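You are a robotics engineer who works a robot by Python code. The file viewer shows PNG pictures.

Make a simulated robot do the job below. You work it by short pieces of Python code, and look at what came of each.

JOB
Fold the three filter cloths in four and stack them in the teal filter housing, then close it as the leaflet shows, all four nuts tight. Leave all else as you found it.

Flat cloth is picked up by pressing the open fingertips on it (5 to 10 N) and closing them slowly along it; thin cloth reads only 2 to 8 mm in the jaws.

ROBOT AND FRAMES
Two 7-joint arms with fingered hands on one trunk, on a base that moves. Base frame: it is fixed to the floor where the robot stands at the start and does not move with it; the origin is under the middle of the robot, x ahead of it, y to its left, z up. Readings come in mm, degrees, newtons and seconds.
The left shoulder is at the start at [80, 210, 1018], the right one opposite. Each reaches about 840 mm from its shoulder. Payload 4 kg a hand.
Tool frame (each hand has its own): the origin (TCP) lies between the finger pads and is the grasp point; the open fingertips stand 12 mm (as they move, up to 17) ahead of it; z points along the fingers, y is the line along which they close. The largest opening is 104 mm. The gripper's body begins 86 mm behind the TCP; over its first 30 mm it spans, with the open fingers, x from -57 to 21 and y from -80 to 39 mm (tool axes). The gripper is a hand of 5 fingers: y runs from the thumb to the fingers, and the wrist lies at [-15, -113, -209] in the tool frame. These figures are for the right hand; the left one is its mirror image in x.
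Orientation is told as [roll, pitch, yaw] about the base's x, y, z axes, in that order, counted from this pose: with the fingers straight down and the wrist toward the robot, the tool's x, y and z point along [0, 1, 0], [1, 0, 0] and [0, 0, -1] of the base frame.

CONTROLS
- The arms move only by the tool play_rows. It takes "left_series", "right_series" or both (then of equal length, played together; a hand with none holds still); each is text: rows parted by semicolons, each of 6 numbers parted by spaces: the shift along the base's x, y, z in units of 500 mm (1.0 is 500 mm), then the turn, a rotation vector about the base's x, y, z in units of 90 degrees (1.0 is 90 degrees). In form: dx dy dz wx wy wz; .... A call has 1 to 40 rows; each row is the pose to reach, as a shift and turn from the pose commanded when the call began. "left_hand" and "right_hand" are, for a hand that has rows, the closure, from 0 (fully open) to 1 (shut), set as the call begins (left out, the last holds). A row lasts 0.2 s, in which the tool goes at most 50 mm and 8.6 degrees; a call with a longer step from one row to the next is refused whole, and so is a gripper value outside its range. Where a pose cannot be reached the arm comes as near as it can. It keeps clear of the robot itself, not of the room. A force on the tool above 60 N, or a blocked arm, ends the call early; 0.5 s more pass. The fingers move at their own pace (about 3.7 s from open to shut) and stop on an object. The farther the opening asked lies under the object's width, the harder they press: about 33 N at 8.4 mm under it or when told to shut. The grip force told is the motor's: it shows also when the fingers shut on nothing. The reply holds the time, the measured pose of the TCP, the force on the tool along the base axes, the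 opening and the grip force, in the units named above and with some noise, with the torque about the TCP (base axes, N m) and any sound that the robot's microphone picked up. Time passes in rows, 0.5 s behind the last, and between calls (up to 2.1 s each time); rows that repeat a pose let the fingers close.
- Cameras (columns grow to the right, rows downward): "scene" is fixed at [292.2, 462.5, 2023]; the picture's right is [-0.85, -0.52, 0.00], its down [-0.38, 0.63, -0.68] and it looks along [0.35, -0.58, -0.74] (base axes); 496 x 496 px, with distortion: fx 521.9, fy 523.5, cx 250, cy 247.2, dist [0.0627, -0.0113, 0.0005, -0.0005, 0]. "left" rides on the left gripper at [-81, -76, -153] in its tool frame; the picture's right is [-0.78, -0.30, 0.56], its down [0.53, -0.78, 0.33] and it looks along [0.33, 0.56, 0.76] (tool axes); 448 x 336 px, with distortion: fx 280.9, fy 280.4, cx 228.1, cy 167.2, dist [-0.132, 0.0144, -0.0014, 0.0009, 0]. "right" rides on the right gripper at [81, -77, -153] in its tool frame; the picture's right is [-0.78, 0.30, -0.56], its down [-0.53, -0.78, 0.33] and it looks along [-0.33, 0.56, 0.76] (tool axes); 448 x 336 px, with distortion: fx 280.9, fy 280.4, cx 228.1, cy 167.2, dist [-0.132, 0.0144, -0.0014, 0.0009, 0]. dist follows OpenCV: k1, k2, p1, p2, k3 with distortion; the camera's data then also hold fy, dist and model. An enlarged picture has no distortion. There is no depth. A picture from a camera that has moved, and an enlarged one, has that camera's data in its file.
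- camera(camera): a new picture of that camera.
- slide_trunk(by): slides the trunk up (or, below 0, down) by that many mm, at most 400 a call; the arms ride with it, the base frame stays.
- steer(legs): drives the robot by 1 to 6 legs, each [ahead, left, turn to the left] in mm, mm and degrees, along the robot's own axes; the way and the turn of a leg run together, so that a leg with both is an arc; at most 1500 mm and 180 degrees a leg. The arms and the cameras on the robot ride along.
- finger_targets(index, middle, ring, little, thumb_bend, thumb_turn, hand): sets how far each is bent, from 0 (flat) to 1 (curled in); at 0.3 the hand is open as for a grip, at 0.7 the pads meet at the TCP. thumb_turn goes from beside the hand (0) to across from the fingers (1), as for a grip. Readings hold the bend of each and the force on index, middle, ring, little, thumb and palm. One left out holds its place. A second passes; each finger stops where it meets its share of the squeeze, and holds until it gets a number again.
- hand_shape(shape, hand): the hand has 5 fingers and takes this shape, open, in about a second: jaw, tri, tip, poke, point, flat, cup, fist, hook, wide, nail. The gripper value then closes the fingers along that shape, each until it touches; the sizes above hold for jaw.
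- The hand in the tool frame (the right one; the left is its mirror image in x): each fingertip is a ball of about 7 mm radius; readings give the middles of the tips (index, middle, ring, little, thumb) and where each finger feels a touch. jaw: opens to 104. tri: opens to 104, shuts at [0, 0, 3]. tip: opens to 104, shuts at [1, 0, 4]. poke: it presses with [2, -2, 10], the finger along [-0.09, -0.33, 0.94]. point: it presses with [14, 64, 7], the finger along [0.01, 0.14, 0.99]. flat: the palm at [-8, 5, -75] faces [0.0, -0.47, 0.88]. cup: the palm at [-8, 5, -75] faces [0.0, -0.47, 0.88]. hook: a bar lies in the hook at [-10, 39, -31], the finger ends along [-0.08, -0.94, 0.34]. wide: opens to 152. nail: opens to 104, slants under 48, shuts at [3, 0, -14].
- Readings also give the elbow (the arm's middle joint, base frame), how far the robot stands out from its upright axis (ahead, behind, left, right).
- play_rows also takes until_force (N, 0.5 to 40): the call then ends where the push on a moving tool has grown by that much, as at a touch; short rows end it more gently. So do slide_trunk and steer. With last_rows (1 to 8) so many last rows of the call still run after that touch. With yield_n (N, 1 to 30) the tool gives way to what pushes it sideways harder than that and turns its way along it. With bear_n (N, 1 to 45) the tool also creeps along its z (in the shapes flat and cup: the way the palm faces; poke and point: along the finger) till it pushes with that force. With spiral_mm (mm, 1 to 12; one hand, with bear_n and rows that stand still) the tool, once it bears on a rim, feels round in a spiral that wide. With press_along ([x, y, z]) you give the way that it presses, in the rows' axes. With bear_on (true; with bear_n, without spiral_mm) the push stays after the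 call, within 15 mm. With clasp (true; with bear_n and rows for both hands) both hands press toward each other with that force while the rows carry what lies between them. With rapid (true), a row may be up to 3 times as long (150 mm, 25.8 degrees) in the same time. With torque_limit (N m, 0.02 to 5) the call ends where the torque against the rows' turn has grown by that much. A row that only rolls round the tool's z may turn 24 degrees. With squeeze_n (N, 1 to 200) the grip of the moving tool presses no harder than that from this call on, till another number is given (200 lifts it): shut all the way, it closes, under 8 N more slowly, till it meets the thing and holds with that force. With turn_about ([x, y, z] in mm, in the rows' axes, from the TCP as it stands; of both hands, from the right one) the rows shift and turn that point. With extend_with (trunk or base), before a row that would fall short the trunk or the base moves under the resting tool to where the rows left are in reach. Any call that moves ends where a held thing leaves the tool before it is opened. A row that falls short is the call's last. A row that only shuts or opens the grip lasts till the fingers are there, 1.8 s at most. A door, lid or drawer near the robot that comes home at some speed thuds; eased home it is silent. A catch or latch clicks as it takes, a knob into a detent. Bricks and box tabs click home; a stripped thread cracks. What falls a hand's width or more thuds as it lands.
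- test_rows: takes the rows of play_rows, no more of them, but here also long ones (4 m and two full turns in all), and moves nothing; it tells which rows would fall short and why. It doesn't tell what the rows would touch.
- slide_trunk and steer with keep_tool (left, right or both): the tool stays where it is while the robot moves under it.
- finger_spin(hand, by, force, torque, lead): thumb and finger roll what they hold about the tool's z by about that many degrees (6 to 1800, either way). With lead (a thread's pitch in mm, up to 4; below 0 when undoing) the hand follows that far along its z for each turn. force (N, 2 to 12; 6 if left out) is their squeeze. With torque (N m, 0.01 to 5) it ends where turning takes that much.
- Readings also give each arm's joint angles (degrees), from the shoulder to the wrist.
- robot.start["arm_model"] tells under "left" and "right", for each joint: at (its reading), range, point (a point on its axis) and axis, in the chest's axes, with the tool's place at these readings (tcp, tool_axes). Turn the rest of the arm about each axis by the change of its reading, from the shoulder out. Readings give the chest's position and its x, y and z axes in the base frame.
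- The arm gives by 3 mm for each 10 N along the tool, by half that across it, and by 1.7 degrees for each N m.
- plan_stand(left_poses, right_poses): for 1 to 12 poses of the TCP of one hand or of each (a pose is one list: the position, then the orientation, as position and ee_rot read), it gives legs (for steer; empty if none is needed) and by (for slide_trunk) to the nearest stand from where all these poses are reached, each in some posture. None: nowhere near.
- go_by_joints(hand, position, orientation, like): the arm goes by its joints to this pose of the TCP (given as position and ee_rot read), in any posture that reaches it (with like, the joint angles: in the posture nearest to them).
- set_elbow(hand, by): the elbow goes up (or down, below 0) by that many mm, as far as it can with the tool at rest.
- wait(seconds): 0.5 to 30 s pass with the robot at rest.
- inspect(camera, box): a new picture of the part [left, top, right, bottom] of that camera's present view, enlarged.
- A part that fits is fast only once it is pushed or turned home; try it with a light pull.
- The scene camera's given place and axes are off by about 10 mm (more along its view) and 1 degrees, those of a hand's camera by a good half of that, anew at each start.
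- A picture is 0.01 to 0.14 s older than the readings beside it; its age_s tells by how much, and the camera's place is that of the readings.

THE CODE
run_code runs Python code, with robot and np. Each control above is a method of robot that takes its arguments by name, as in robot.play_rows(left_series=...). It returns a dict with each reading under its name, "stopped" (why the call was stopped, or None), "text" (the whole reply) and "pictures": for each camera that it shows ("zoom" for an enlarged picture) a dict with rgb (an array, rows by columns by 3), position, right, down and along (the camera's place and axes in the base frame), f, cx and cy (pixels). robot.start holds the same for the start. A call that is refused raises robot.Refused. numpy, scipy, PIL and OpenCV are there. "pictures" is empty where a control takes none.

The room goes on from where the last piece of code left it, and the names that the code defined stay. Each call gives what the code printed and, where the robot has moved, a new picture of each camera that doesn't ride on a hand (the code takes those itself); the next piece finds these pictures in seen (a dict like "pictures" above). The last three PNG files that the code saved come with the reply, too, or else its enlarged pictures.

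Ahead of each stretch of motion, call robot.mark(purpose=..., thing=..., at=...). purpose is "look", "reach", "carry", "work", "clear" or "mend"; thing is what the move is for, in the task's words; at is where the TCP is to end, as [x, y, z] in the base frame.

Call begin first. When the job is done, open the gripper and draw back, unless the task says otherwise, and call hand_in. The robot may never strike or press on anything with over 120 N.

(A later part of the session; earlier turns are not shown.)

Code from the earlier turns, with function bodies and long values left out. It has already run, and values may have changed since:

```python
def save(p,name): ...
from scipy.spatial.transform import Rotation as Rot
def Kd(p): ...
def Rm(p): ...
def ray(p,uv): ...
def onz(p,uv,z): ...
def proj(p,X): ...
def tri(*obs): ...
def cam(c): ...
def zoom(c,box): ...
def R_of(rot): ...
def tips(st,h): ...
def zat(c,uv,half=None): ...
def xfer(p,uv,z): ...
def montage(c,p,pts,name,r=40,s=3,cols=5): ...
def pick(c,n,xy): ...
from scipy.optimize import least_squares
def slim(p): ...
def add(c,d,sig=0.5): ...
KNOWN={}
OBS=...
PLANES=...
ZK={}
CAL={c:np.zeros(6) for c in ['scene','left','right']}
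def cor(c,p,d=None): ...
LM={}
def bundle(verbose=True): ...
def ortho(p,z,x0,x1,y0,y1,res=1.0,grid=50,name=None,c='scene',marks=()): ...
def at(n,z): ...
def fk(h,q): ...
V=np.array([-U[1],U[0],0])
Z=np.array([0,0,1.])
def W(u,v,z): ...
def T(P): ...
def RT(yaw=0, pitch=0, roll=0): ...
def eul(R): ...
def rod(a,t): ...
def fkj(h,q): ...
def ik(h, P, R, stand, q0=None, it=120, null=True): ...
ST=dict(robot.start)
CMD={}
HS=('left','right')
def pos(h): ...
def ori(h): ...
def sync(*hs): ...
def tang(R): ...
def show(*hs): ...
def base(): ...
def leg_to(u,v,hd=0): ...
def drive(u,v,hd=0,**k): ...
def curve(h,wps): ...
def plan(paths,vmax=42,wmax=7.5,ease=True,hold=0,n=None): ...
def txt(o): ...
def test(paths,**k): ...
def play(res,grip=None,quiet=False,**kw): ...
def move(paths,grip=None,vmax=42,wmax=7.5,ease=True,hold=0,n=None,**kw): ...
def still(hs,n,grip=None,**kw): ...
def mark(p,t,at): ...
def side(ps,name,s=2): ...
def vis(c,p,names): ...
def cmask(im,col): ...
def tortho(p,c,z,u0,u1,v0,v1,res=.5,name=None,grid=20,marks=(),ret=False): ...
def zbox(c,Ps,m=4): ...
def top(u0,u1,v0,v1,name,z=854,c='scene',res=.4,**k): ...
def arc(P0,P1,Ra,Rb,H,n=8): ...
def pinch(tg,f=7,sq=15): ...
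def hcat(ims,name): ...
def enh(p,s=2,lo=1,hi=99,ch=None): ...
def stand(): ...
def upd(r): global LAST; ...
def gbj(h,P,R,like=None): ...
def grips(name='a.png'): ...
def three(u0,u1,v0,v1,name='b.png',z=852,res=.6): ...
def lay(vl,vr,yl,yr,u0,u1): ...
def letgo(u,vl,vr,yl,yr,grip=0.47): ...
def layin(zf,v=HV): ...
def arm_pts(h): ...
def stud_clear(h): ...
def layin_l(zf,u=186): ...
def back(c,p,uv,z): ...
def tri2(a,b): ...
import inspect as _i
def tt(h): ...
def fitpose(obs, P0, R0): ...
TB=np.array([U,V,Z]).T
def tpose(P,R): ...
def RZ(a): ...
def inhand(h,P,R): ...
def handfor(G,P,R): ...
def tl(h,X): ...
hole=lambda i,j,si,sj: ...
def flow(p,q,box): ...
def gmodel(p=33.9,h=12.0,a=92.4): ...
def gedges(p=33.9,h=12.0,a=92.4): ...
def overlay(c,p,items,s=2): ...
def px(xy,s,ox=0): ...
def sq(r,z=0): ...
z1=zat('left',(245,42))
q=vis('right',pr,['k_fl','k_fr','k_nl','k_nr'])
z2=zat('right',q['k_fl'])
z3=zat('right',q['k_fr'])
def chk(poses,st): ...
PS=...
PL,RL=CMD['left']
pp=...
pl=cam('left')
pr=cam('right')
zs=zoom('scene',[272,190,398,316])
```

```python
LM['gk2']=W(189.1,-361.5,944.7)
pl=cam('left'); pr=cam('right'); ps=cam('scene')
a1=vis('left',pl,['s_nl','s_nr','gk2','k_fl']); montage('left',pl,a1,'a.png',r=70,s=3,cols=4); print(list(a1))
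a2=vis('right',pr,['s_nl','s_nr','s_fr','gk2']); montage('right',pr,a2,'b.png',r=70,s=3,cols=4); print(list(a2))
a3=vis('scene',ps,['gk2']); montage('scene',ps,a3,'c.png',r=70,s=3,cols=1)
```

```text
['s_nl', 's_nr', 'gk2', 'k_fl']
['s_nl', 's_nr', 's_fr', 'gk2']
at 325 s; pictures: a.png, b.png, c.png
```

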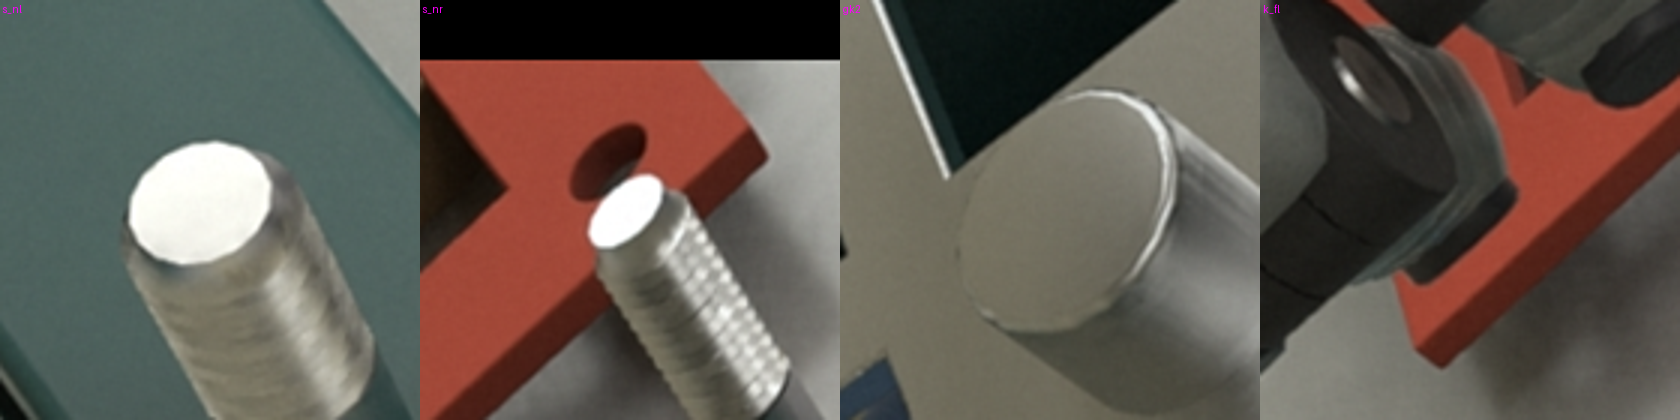

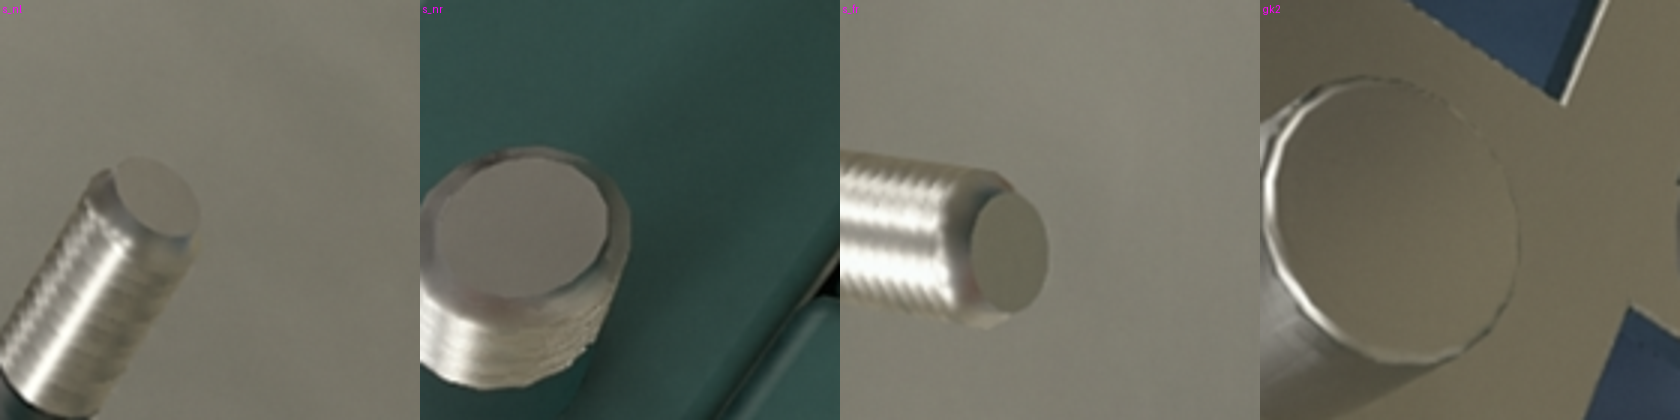

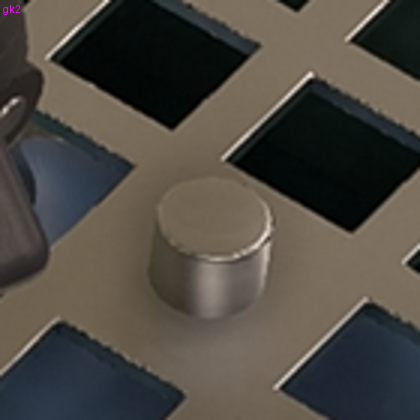

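```python
add('left',{'s_nl':(200,203),'s_nr':(626,212),'gk2':(1068,210)},0.35)
z_,uv_=pick('left','s_nr',(608,162)); OBS.append(('left',slim(z_),uv_,'k_nl',0.6))
add('right',{'s_nl':(156,197),'s_nr':(521,227),'s_fr':(1010,253),'gk2':(1393,220)},0.35)
add('scene',{'gk2':(214,218)},0.5)
bundle()
print({k:T(LM[k]).round(1) for k in LM if k[0] in 'ks' or k=='gk2'})
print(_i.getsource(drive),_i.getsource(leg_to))
```

```text
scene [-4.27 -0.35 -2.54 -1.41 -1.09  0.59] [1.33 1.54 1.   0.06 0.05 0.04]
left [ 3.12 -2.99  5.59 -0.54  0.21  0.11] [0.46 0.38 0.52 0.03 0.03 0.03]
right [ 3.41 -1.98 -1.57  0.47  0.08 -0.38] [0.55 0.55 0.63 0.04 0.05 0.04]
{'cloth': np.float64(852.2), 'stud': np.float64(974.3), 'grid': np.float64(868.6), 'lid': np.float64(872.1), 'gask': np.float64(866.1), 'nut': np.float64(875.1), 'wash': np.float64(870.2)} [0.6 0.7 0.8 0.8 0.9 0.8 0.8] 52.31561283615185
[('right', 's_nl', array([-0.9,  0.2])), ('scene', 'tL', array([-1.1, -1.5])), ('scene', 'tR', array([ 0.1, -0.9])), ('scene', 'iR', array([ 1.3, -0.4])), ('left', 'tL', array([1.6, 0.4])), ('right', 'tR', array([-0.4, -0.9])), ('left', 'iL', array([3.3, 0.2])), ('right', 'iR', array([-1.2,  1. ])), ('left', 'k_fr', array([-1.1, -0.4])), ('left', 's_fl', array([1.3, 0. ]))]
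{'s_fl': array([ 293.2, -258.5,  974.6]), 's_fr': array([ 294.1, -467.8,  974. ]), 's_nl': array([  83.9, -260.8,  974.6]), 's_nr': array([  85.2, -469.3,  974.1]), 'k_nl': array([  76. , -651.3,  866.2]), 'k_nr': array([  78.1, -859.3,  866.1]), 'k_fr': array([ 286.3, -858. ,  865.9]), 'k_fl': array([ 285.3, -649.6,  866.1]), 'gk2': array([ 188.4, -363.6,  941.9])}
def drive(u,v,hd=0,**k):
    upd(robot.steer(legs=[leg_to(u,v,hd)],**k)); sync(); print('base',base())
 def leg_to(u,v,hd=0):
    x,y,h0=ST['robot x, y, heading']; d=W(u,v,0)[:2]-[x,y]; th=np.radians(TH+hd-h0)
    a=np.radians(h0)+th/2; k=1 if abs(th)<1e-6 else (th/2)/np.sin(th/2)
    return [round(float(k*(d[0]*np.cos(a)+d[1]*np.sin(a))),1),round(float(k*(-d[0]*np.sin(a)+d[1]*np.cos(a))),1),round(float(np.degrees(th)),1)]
at 325 s; pictures: none, as the robot has not moved
```

```python
mark('reach','red gasket',W(181,-648,869))
drive(-229,-531,0); show()
pl=cam('left'); pr=cam('right')
side([pl,pr],'c.png',2)
a1=vis('left',pl,['k_nl','k_nr','k_fl','k_fr','s_nr','s_fr']); montage('left',pl,a1,'a.png',r=70,s=3,cols=4); print(list(a1))
a2=vis('right',pr,['k_nl','k_nr','k_fl','k_fr','s_nr','s_fr','s_nl','gk2']); montage('right',pr,a2,'b.png',r=70,s=3,cols=4); print(list(a2))
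```

```text
base (array([-226.4, -521.1]), 0.4, 1266.6)
left T [ 184.2 -639.8 1027.4] ypr [-89.7  -0.1  -0. ] F [0.1, -0.3, -0.9] w 46.4 g 0.1 ff [0.0, 0.0, 0.0, 0.0, 0.0, 0.0] q [-20, 43, -17, 88, 42, -100, -36] elb [  32. -373. 1035.]
right T [ 185.2 -850.9 1030.2] ypr [90.3  0.1 -0.1] F [-1.6, -4.1, 0.3] w 46.4 g 0.1 ff [0.0, 0.0, 0.0, 0.0, 0.0, 0.1] q [75, 72, -75, 85, 107, -96, -78] elb [  -91. -1011.  1169.]
['k_nl', 'k_nr', 'k_fl', 'k_fr']
['k_nl', 'k_nr', 'k_fl', 'k_fr', 's_fr', 'gk2']
at 328 s; pictures: scene, c.png, a.png, b.png
```

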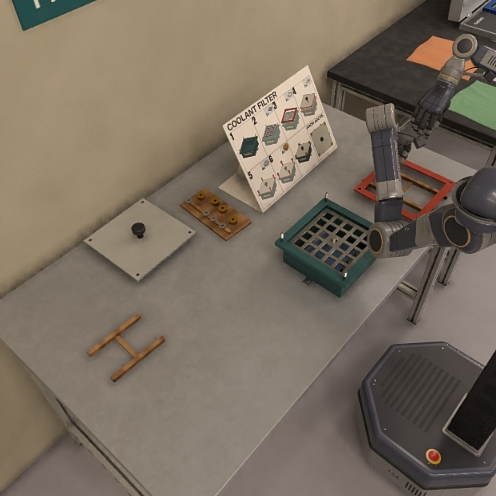

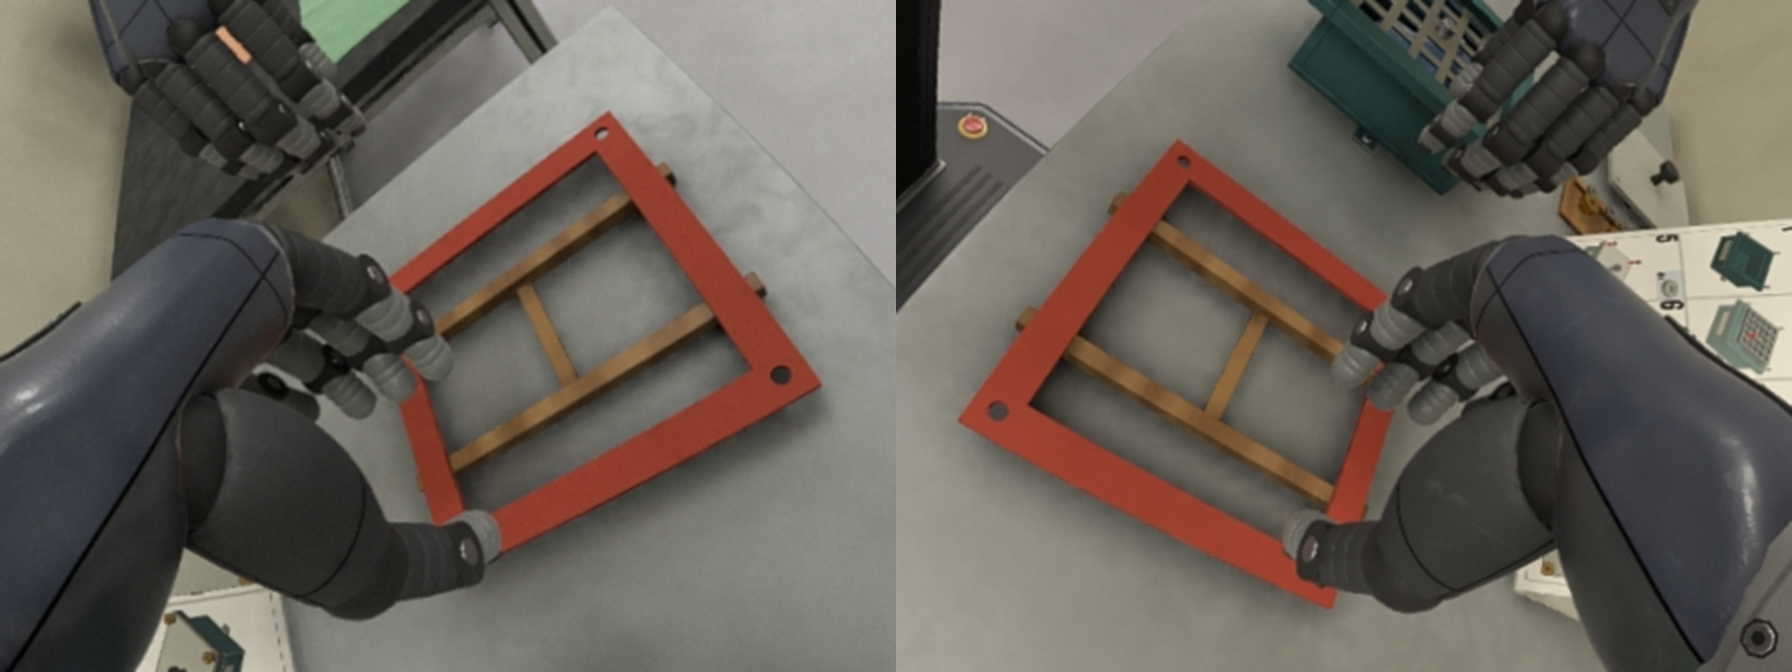

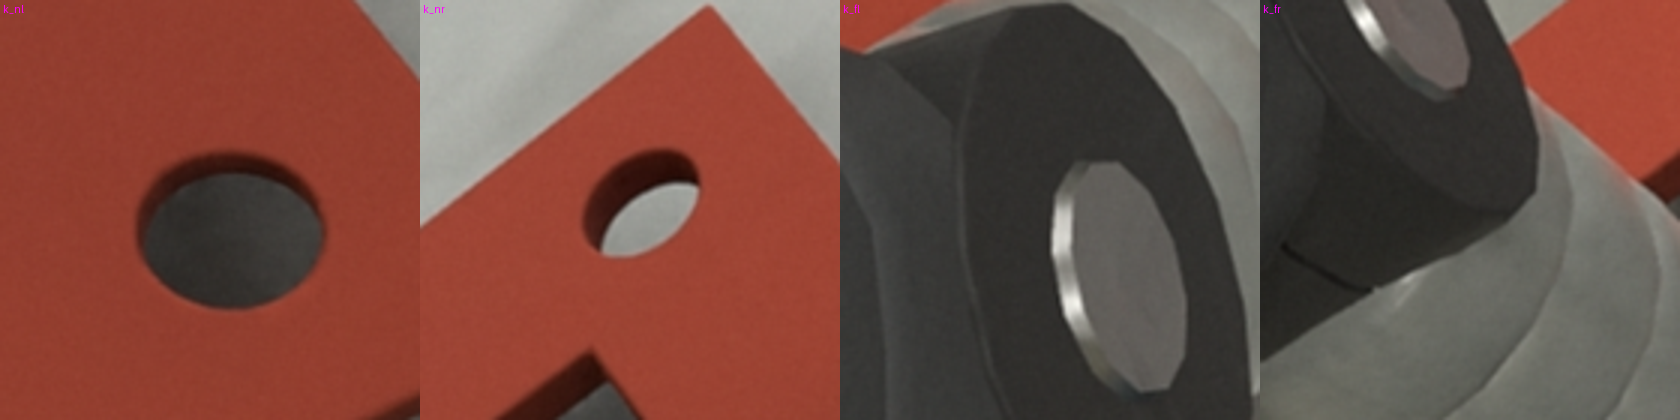

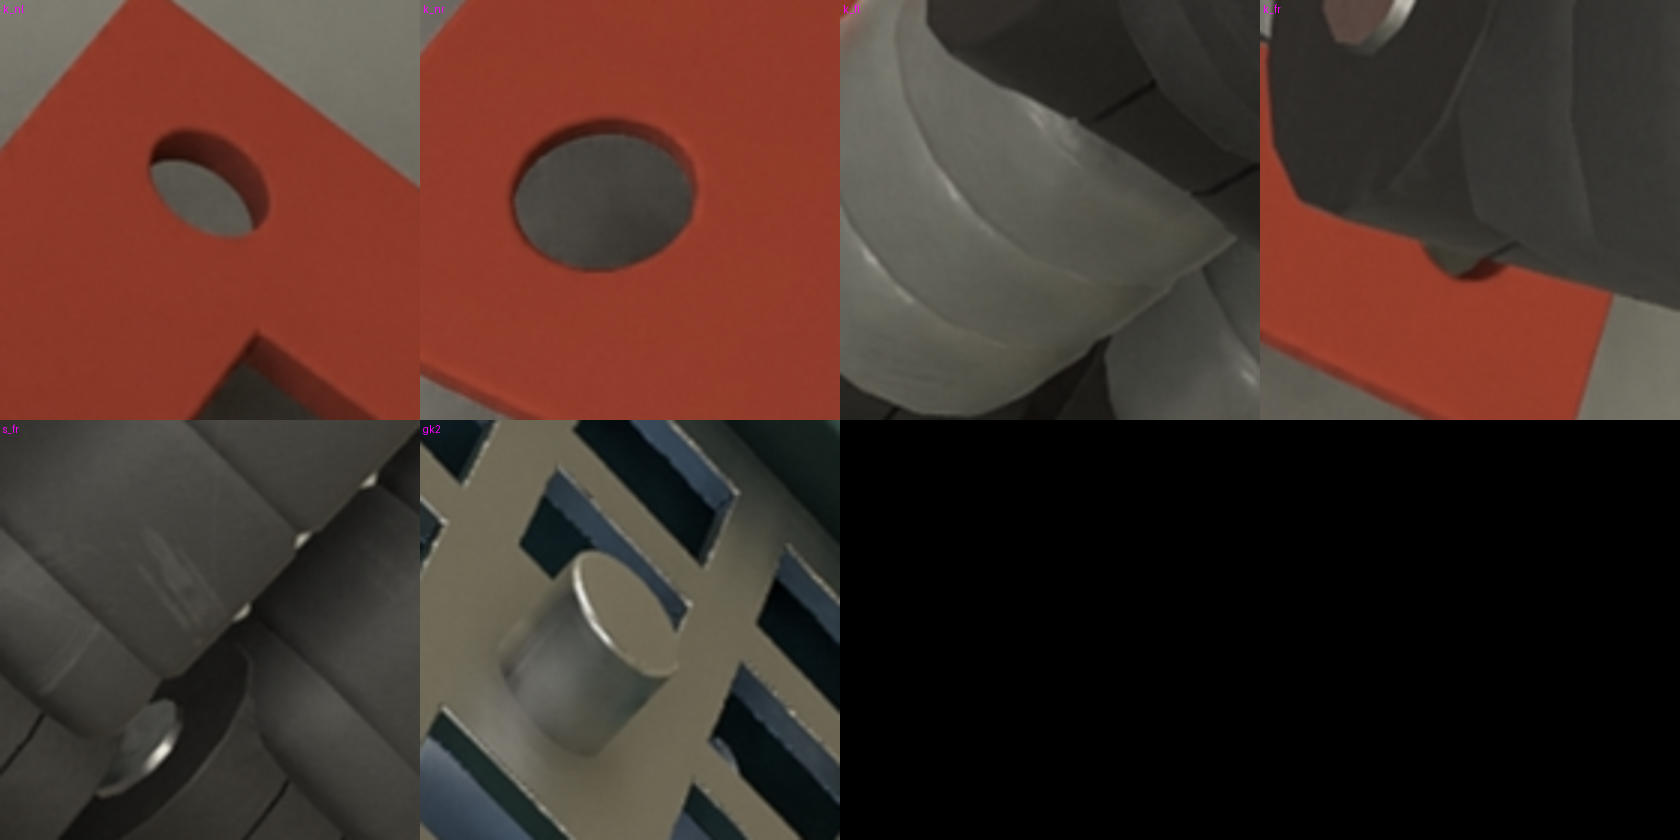

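```python
add('left',{'k_nl':(231,230),'k_nr':(641,203)},0.35)
add('right',{'k_nl':(209,183),'k_nr':(603,195),'gk2':(626,613)},0.35)
from scipy.sparse import lil_matrix
SQ={'s':['s_nl','s_fl','s_fr','s_nr'],'k':['k_nl','k_fl','k_fr','k_nr'],'l':['l_nl','l_fl','l_fr','l_nr']}
VOFF={}
def vkey(c,p): return (c,)+tuple(np.round(np.array(p['position'])/1.0))
def bundle2(verbose=True,st=0.55,sr=0.06):
    names=sorted({o[3] for o in OBS}); views=[]; vi=[]
    for c,p,uv,n,s in OBS:
        if c=='scene': vi.append(-1); continue
        o=np.array(p['position'])
        for j,(c2,o2) in enumerate(views):
            if c2==c and np.linalg.norm(o-o2)<4: vi.append(j); break
        else: views.append((c,o)); vi.append(len(views)-1)
    vi=np.array(vi); cs=['scene','left','right']; ci=np.array([cs.index(o[0]) for o in OBS]); ni=np.array([names.index(o[3]) for o in OBS]); sg=np.array([o[4] for o in OBS])
    O=np.array([o[1]['position'] for o in OBS],float); Rs=np.array([Rm(o[1]) for o in OBS]); vv=np.array([Rm(o[1]).T@ray(o[1],o[2])[1] for o in OBS])
    own=np.array([o[3] in KNOWN for o in OBS]); sg=np.where(own,1.3,np.where(ci==0,sg,np.minimum(sg,0.35)))
    pl=list(PLANES); nv=len(views); nl=len(names)
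    x0=np.concatenate([np.concatenate([CAL[c] for c in cs]),[208.],np.array([np.mean([LM[n][2] for n in PLANES[k]]) for k in pl]),np.ravel([LM[n] for n in names]),np.zeros(6*nv)])
    def un(x): return x[:18].reshape(3,6),x[18],x[19:19+len(pl)],x[19+len(pl):19+len(pl)+3*nl].reshape(-1,3),np.vstack([x[19+len(pl)+3*nl:].reshape(-1,6),np.zeros(6)])
    def f(x,det=False):
        D,pit,zs,X,Vo=un(x); RR=Rot.from_rotvec(np.radians(D[:,3:])).as_matrix()[ci]
        d=X[ni]-O-Vo[vi,:3]; d=d-np.cross(np.radians(Vo[vi,3:]),d)
        q=np.einsum('nji,nj->ni',RR,np.einsum('nji,nj->ni',Rs,d)-D[ci,:3]); e=(q-vv*(q[:,2]/vv[:,2])[:,None])[:,:2]*vv[:,2:3]
        if det: return e
        r=[(e/sg[:,None]).ravel()]
        for n,(P,s) in KNOWN.items(): r.append((X[names.index(n)]-P)/s)
        for j,k in enumerate(pl):
            r.append((X[[names.index(n) for n in PLANES[k] if n in names],2]-zs[j])/(0.7 if k=='cloth' else 0.15))
            if k in ZK: r.append([(zs[j]-ZK[k][0])/ZK[k][1]])
        for s_ in SQ.values():
            Q=X[[names.index(n) for n in s_]]; r.append((np.linalg.norm(Q-np.roll(Q,1,0),axis=1)-pit)/0.1); r.append((np.linalg.norm(Q[:2]-Q[2:],axis=1)-pit*2**.5)/0.1)
        r+=[D[0]/np.array([10,10,15,1,1,1]),(D[1:]/np.array([5,5,7,.6,.6,.6])).ravel(),(X[:,2]-900)/500,(Vo[:-1]/np.array([st]*3+[sr]*3)).ravel()]
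        return np.concatenate(r)
    sol=least_squares(f,x0,loss='soft_l1',f_scale=2.5,x_scale='jac'); D,pit,zs,X,Vo=un(sol.x)
    for i,c in enumerate(cs): CAL[c]=D[i]
    for n,P in zip(names,X): LM[n]=P
    sd=np.sqrt(np.diag(np.linalg.pinv(sol.jac.T@sol.jac)))
    if verbose:
        for i,c in enumerate(cs): print(c,CAL[c].round(2),sd[6*i:6*i+6].round(2))
        print('pitch',round(pit,2),dict(zip(pl,zs.round(1).tolist())),round(sol.cost,1))
        e=f(sol.x,True); print([(o[0],o[3],e_.round(1).tolist()) for o,e_ in zip(OBS,e) if np.abs(e_).max()>0.8])
        for (c,o),v in list(zip(views,Vo))[-verbose*6:]: print(c,T(o).round(),v.round(2))
    return views,Vo
_=bundle2()
print({k:T(LM[k]).round(1).tolist() for k in LM if k[0] in 'ks' or k=='gk2'})
```

```text
scene [-6.54  2.41 -1.59 -1.28 -0.98  0.61] [1.34 1.5  1.45 0.06 0.05 0.04]
left [ 4.36 -2.8   5.64 -0.39  0.07  0.09] [0.58 0.46 0.62 0.05 0.05 0.05]
right [ 2.16 -3.06 -2.07  0.33  0.31 -0.37] [0.67 0.58 0.75 0.06 0.07 0.06]
pitch 208.39 {'cloth': 852.1, 'stud': 975.4, 'grid': 868.4, 'lid': 872.6, 'gask': 868.6, 'nut': 875.5, 'wash': 870.5} 31.5
[('scene', 'tL', [-0.6, -1.4]), ('left', 'iL', [1.1, -0.0]), ('right', 'iR', [-0.4, 0.9])]
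left [ 144. -347. 1202.] [-0.61 -0.29 -0.48 -0.02  0.04  0.01]
left [ 358.  123. 1100.] [ 0.42 -0.34  0.21 -0.02 -0.03 -0.  ]
left [ 102. -143. 1180.] [ 0.39 -0.19  0.25 -0.02 -0.02  0.02]
right [ 100. -510. 1182.] [ 0.64  0.62  0.06  0.03 -0.02 -0.01]
left [ 102. -562. 1180.] [ 0.1  -0.57  0.16 -0.04 -0.    0.01]
right [ 104. -928. 1182.] [ 0.4   0.22 -0.11 -0.   -0.02 -0.01]
{'s_fl': [292.3, -259.3, 975.4], 's_fr': [293.3, -467.7, 975.3], 's_nl': [83.9, -260.4, 975.5], 's_nr': [84.9, -468.7, 975.4], 'k_nl': [75.6, -650.5, 868.7], 'k_nr': [76.7, -858.9, 868.6], 'k_fr': [285.1, -857.7, 868.6], 'k_fl': [284.0, -649.4, 868.7], 'gk2': [188.0, -363.3, 943.4]}
at 328 s; pictures: none, as the robot has not moved
```

```python
KC=np.mean([LM[k] for k in SQ['k']],axis=0); kc=T(KC); print(kc)
KR=RZ(0.3)
gl=KC+KR@np.array([-2,105.8,0]); gr=KC+KR@np.array([-2,-105.8,0]); gl[2]=gr[2]=869.2
RLg,RRg=RT(-89.7,0,0),RT(90.3,0,0)
sync()
move({'left':[(gl+Z*50,RLg),(gl,RLg)],'right':[(gr+Z*50,RRg),(gr,RRg)]},vmax=30,grip=0.62,hold=1)
print(T(gl),T(gr))
grips('a.png')
```

```text
[ 180.35025584 -754.10412044  868.63075463]
left T [ 177.3 -646.8  868.9] ypr [-89.7  -0.    0. ] F [0.5, -1.2, 1.3] w 38.2 g 0.0 ff [0.0, 0.0, 0.1, 0.0, 0.0, 0.1] q [-20, 28, -20, 77, 37, -79, -50] elb [ -32. -347.  993.]
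right T [ 178.2 -858.9  869.1] ypr [90.3 -0.  -0.2] F [-0.7, -1.5, 0.1] w 40.4 g 0.1 ff [0.0, 0.0, 0.0, 0.0, 0.0, 0.1] q [77, 57, -87, 74, 94, -86, -95] elb [-109. -980. 1102.]
[ 177.79631828 -648.31604265  869.2       ] [ 178.90424823 -859.91314209  869.2       ]
at 330 s; pictures: scene, a.png
```

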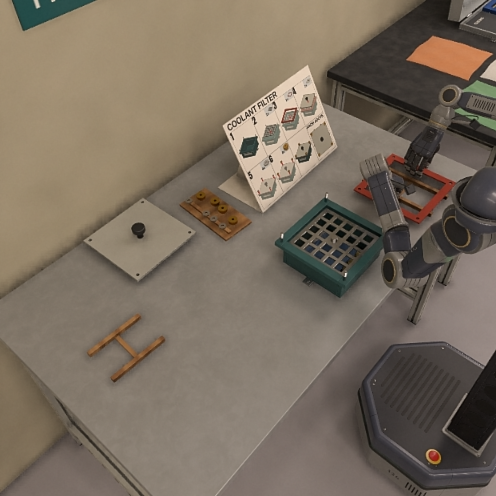

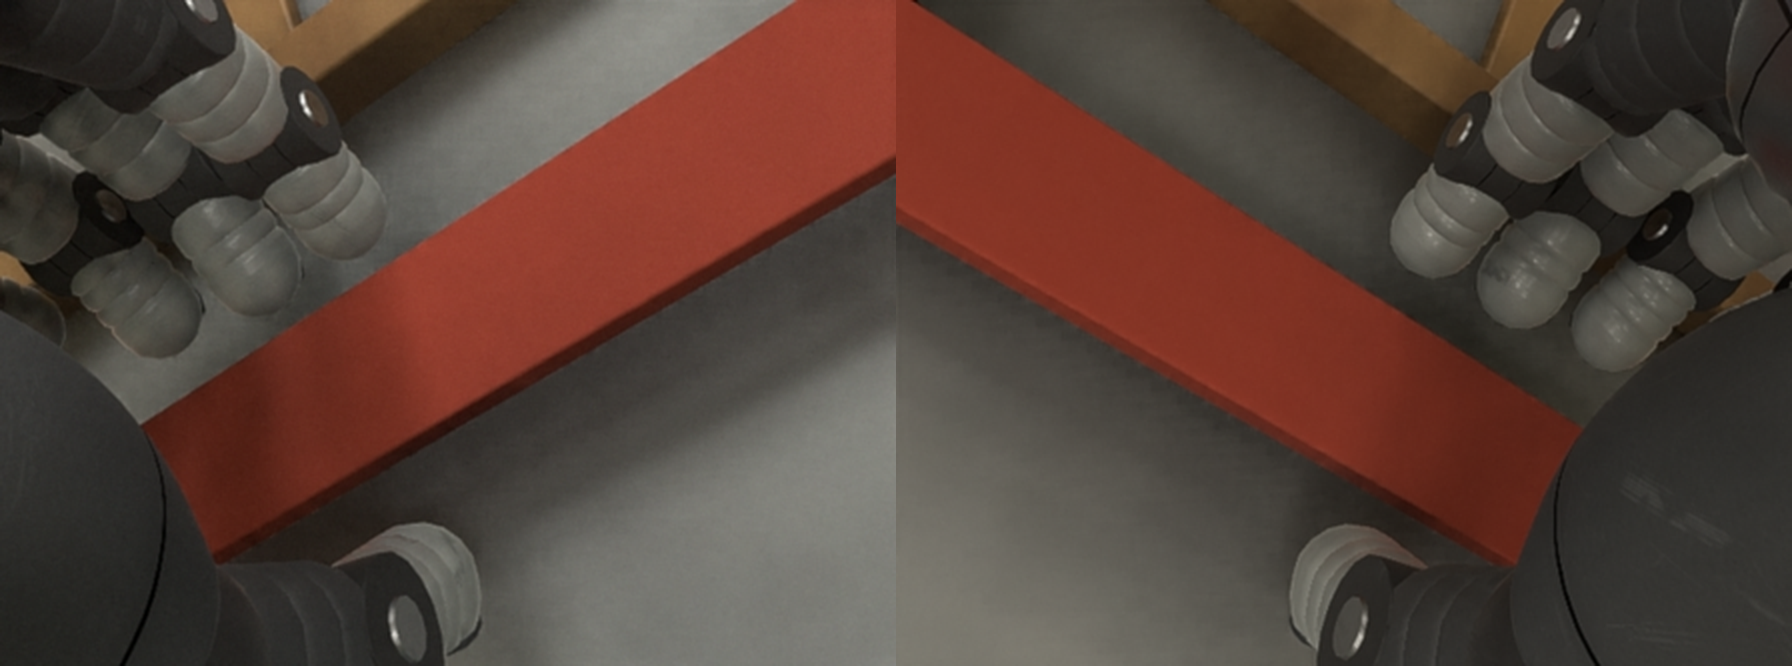

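```python
mark('carry','red gasket',W(187,-258,946))
still(HS,5,grip=1.0,squeeze_n=10)
for h in HS: print(h,tt(h).tolist(),ST.get(h+'_touch'))
grips('a.png')
```

```text
left T [ 177.1 -647.2  869.1] ypr [-89.9   0.1   0.1] F [-0.4, -2.2, 1.1] w 19.6 g 10.3 ff [4.9, 2.9, 2.7, 0.0, 9.0, 0.0] q [-20, 28, -20, 77, 38, -79, -50] elb [ -32. -347.  993.]
right T [ 178.1 -858.7  869.7] ypr [90.4 -0.  -0.2] F [0.0, -0.1, 0.6] w 18.0 g 10.2 ff [5.7, 3.2, 1.6, 0.0, 9.0, 0.1] q [77, 57, -87, 74, 94, -86, -95] elb [-108. -980. 1102.]
left [[-4.6, 15.8, 4.1], [11.1, 16.8, 3.8], [26.8, 15.6, 0.6], [43.0, 12.6, -11.7], [-0.2, -18.0, 2.7]] [[-6.2, 10.7, 3.7], [11.0, 10.9, 4.1], [26.9, 11.3, 0.8], None, [-0.3, -12.1, 3.1]]
right [[6.5, 16.3, 3.1], [-10.6, 17.6, 4.5], [-27.9, 16.5, 0.2], [-41.5, 12.9, -12.4], [-0.6, -17.9, 3.0]] [[6.1, 11.6, 3.7], [-10.7, 10.7, 3.7], [-27.3, 11.0, 0.7], None, [0.0, -13.6, 3.3]]
at 333 s; pictures: scene, a.png
```

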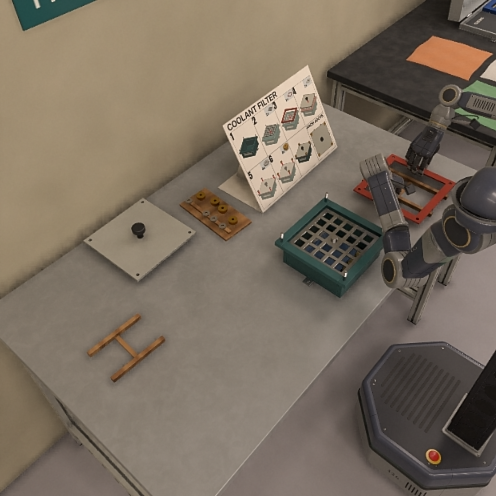

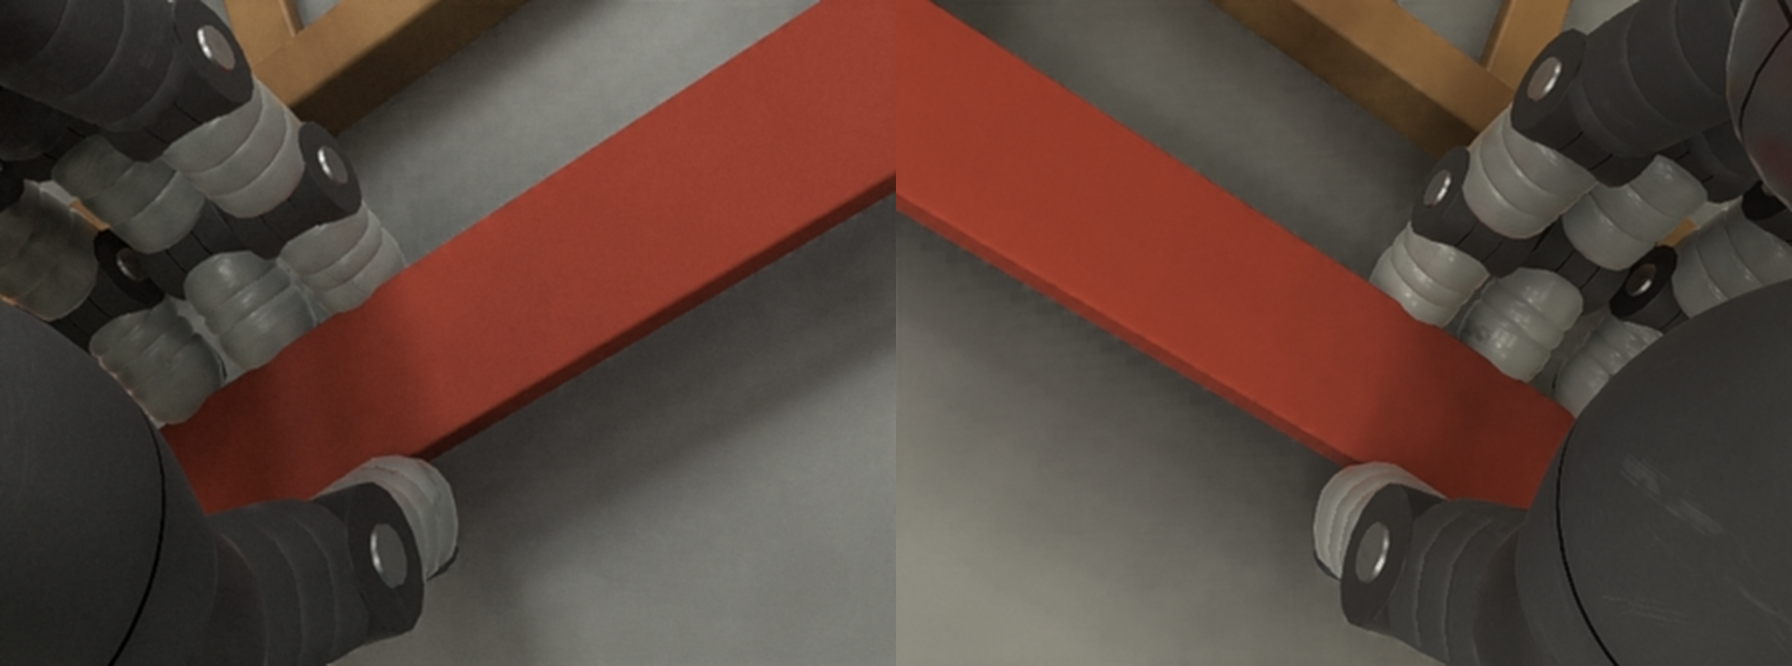

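```python
pp={h:[(CMD[h][0]+Z*15,None),(CMD[h][0]+Z*135,None)] for h in HS}
move(pp,vmax=20)
for h in HS: print(h,tt(h).tolist(),ST.get(h+'_touch'))
pl=cam('left'); pr=cam('right')
KE=sq(117.5)+sq(94)
def circ(c,r,n=12): return [(np.array(c)+r*np.array([np.cos(t),np.sin(t),0]),np.array(c)+r*np.array([np.cos(t+2*np.pi/n),np.sin(t+2*np.pi/n),0])) for t in np.arange(n)*2*np.pi/n]
HM={'nl':(-104.2,104.2,0),'fl':(104.2,104.2,0),'fr':(104.2,-104.2,0),'nr':(-104.2,-104.2,0)}
for m in HM.values(): KE+=circ(m,5.3)
it=[(KC+Z*135+V*2,KR,KE,(0,255,255,200))]
hcat([overlay('left',pl,it,2),overlay('right',pr,it,2)],'a.png')
```

```text
left T [ 177.8 -647.8 1004. ] ypr [-89.9  -0.    0. ] F [-0.6, -2.6, -2.7] w 18.4 g 9.9 ff [4.6, 3.1, 3.0, 0.1, 10.0, 0.0] q [-21, 40, -18, 87, 40, -97, -37] elb [  21. -370. 1026.]
right T [ 178.9 -858.9 1004. ] ypr [90.4 -0.  -0.1] F [-0.6, -1.0, -0.7] w 17.8 g 9.8 ff [5.5, 2.9, 1.3, 0.0, 9.2, 0.0] q [77, 69, -77, 84, 104, -96, -82] elb [ -101. -1007.  1155.]
left [[-4.6, 15.8, 4.1], [11.6, 16.7, 3.5], [27.9, 16.2, -0.2], [43.0, 12.6, -11.7], [-0.2, -18.0, 2.7]] [[-5.7, 11.4, 3.4], [10.6, 10.8, 3.1], [28.6, 10.6, 1.0], None, [0.6, -13.1, 3.1]]
right [[6.5, 16.3, 3.1], [-10.6, 17.6, 4.5], [-27.9, 16.5, 0.2], [-41.5, 12.9, -12.4], [-0.6, -17.9, 3.0]] [[6.5, 10.9, 3.7], [-11.0, 10.9, 3.7], [-27.3, 11.6, 1.2], None, [-0.3, -12.5, 2.8]]
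at 335 s; pictures: scene, a.png
```

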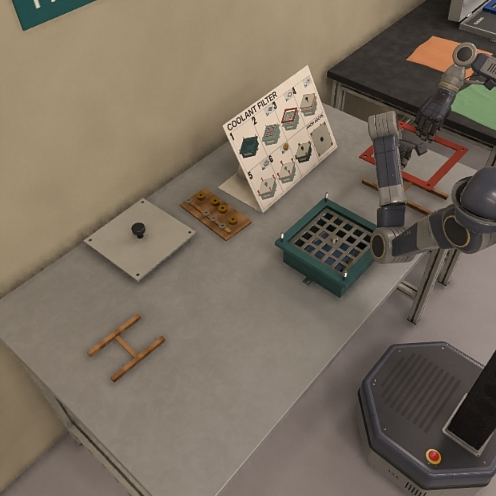

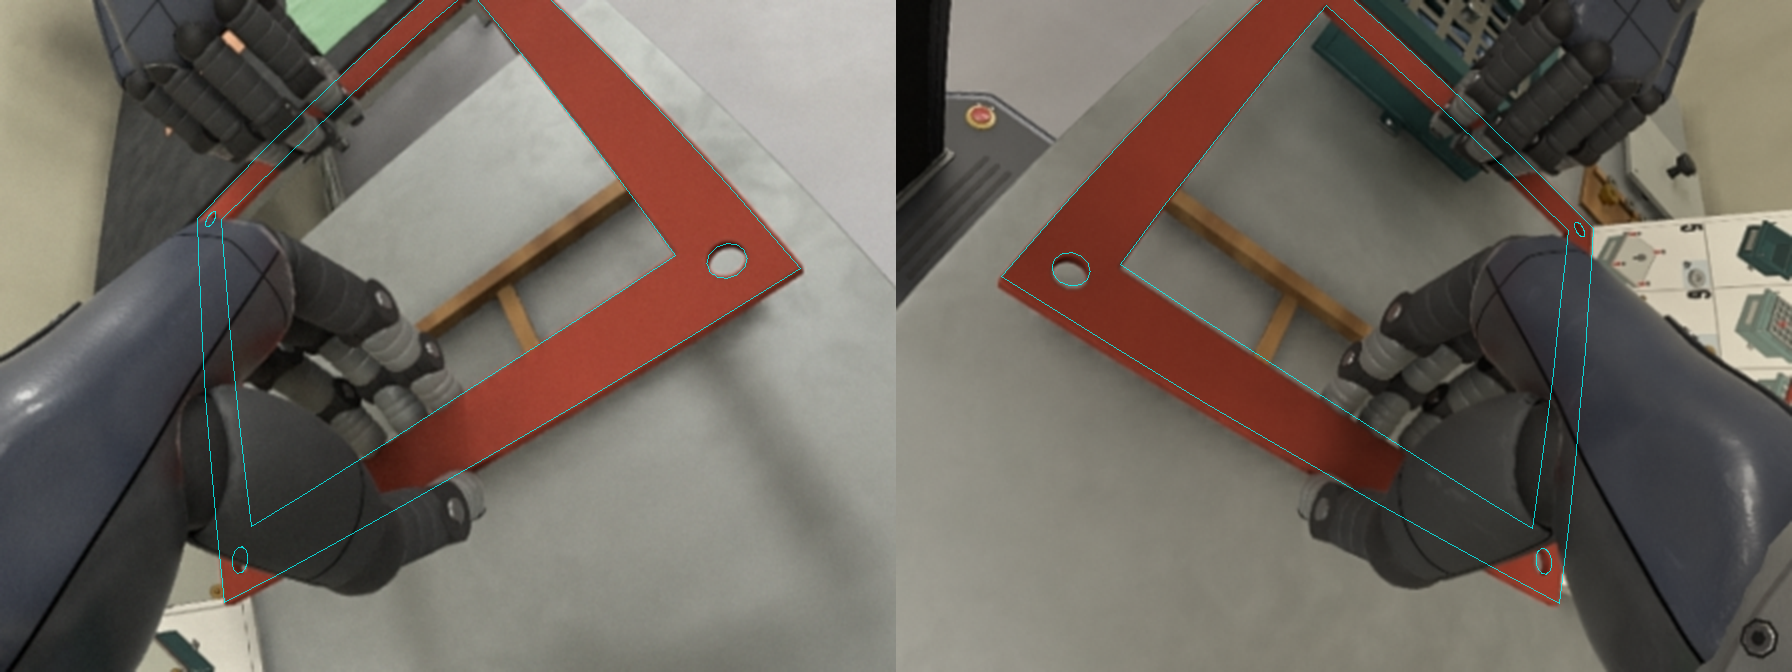

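```python
b=base()[0]; SC=np.mean([LM[k] for k in SQ['s']],axis=0); print(T(SC))
GK=inhand('left',KC+Z*135+V*2,KR)
drive(b[0]+8.2,b[1]+388+4,0.4); show()
pl=cam('left'); pr=cam('right')
Pk,Rk=pos('left')+ori('left')@GK[0],ori('left')@GK[1]; print(tpose(Pk,Rk))
side([pl,pr],'a.png',2)
zl=zat('left',(363,130)); zr=zat('right',(87,135)); side([zl,zr],'b.png',2)
```

```text
[ 188.59979038 -364.0066858   975.40211201]
base (array([-219.2, -134. ]), 0.5, 1266.8)
left T [ 187.2 -259.3 1004.2] ypr [-89.7  -0.    0. ] F [-1.2, -3.6, -1.1] w 16.8 g 9.7 ff [4.9, 3.2, 2.9, 0.1, 9.0, 0.0] q [-21, 40, -18, 87, 40, -97, -37] elb [  29.   18. 1026.]
right T [ 188.9 -470.4 1004.5] ypr [90.6 -0.  -0.2] F [-1.5, 0.9, -1.3] w 19.5 g 9.6 ff [6.2, 3.3, 1.3, 0.0, 8.9, 0.0] q [77, 69, -77, 84, 105, -96, -82] elb [ -90. -620. 1155.]
(array([ 190. , -363.6, 1003.8]), array([0.5, 0. , 0. ]))
at 338 s; pictures: scene, a.png, b.png
```

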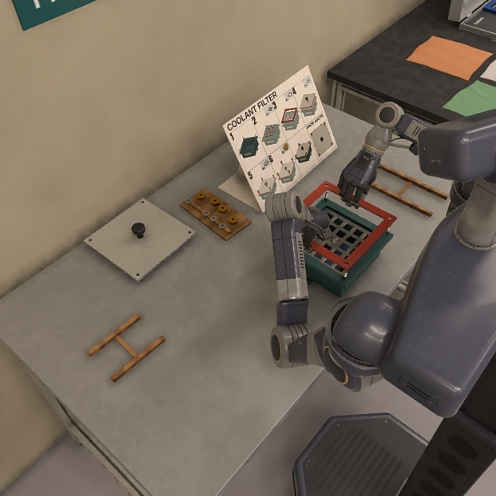

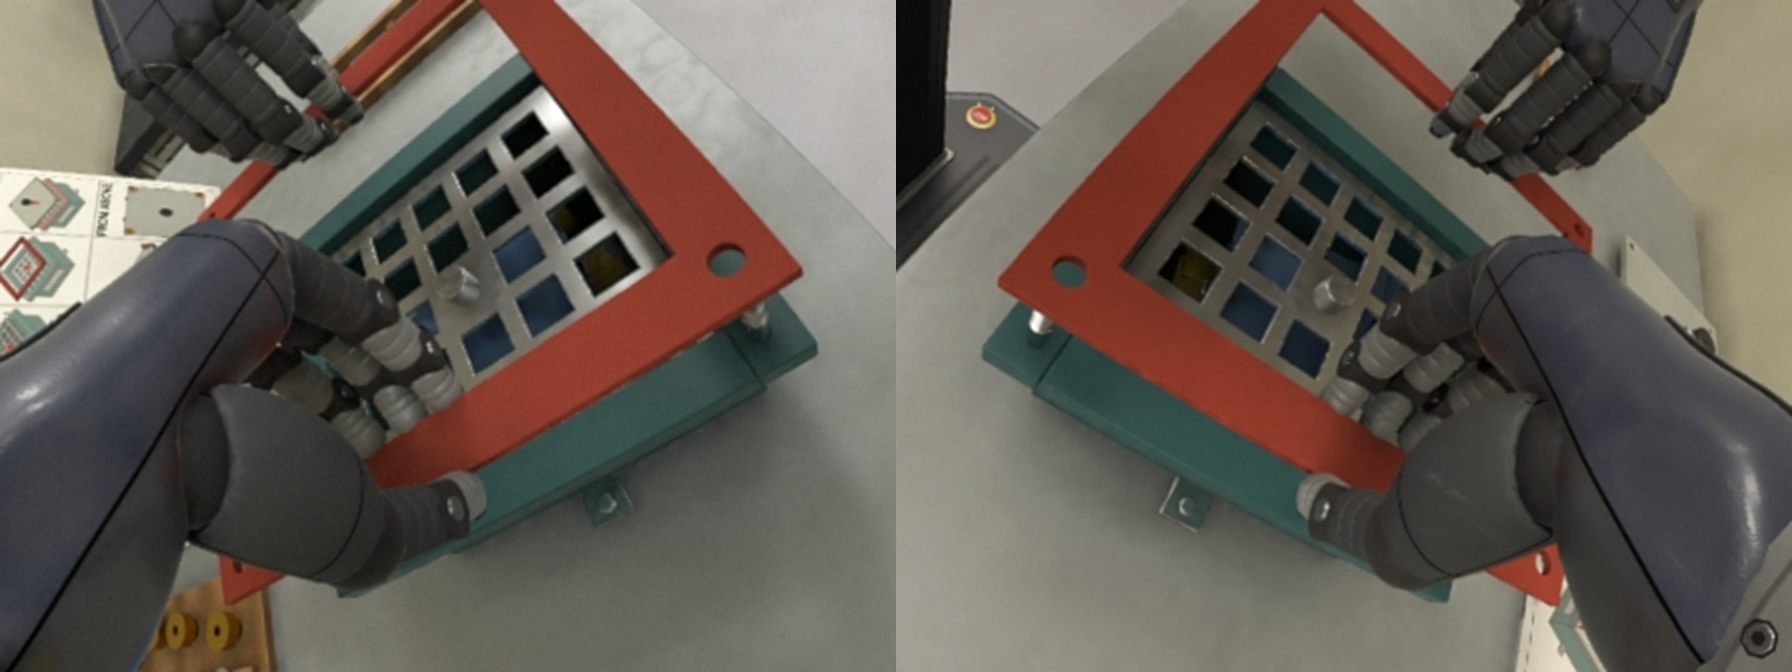

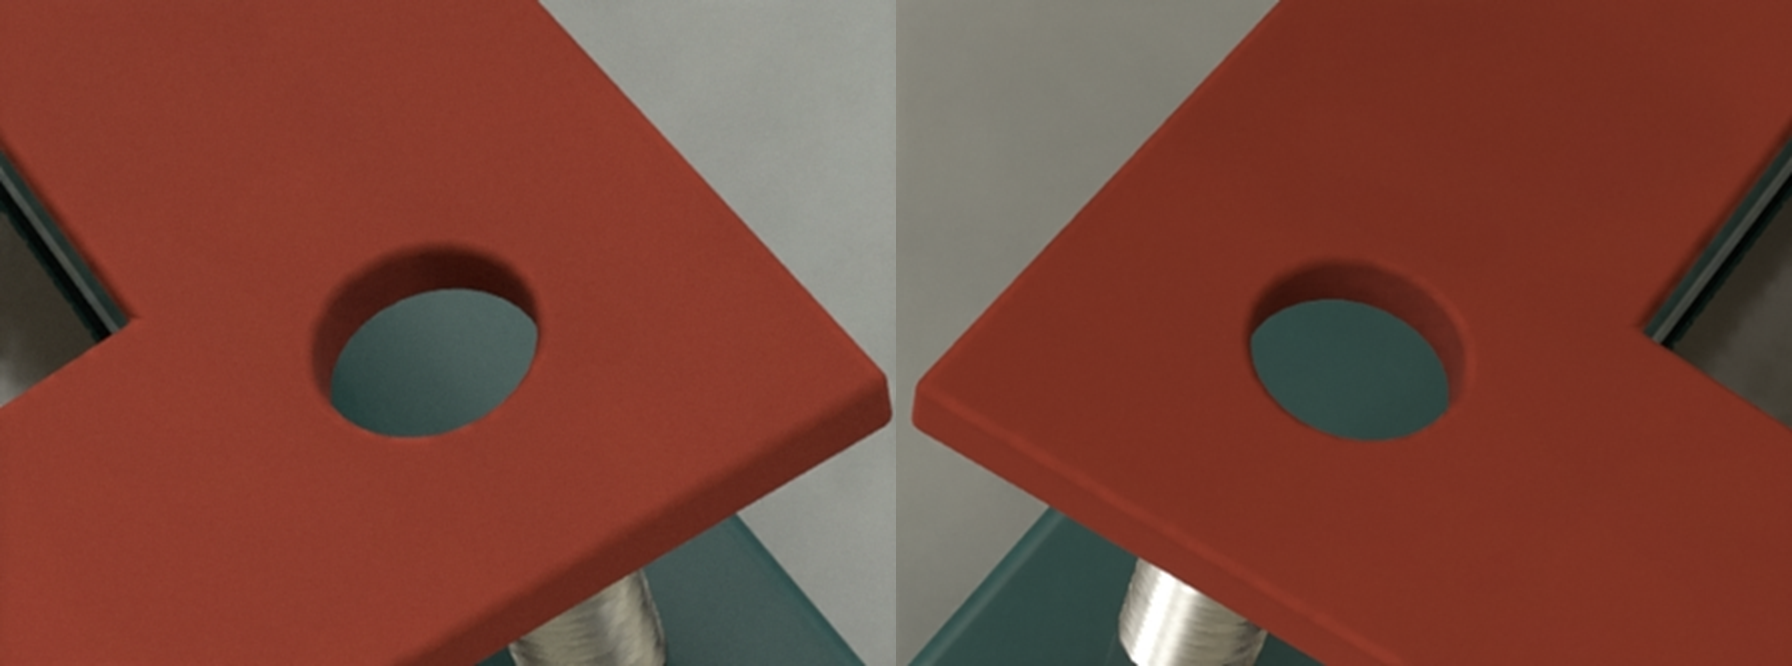

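```python
hl=onz(cor('left',zl),px((425,340),2),1003.8); hr=onz(cor('right',zr),px((1356,349),2,896),1003.8)
print(T(hl),T(hr),T(LM['s_nl']),T(LM['s_nr']))
def rigid(dP,dyaw,C):
    Rr=Rot.from_euler('z',dyaw,degrees=True).as_matrix()
    return {h:(C+Rr@(CMD[h][0]-C)+dP,Rr@CMD[h][1]) for h in HS}
def align(hl,hr,sl,sr,dz):
    a1=np.degrees(np.arctan2(*(hl-hr)[[1,0]])); a2=np.degrees(np.arctan2(*(sl-sr)[[1,0]])); d=(sl+sr-hl-hr)/2; d[2]=dz
    print('shift',(TB.T@d).round(2),'yaw',round(a2-a1,2)); return rigid(d,a2-a1,(hl+hr)/2)
tg=align(hl,hr,LM['s_nl'],LM['s_nr'],-20.5)
move({h:[tg[h]] for h in HS},vmax=8,hold=1)
zl=zat('left',(363,130)); zr=zat('right',(87,135)); side([zl,zr],'b.png',2)
zs=zoom('scene',[272,180,398,306]); side([zs],'a.png',3)
```

```text
[  85.0346415  -260.62208153 1003.8       ] [  86.80078263 -469.61244822 1003.8       ] [  83.87570515 -260.35733057  975.45166306] [  84.92162952 -468.73897435  975.37395242]
shift [ -1.52   0.57 -20.5 ] yaw -0.2
left T [ 185.7 -259.2  983.8] ypr [-89.7  -0.    0. ] F [0.5, -1.9, -0.7] w 16.6 g 10.2 ff [4.4, 3.0, 2.8, 0.0, 9.2, 0.0] q [-21, 38, -18, 87, 40, -94, -39] elb [  19.   23. 1018.]
right T [ 187.  -470.   983.9] ypr [90.5  0.  -0.1] F [-1.8, -2.7, -0.3] w 19.6 g 10.4 ff [5.8, 2.9, 1.3, 0.1, 9.0, 0.1] q [77, 67, -78, 84, 102, -95, -83] elb [ -95. -616. 1144.]
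at 340 s; pictures: scene, b.png, a.png
```

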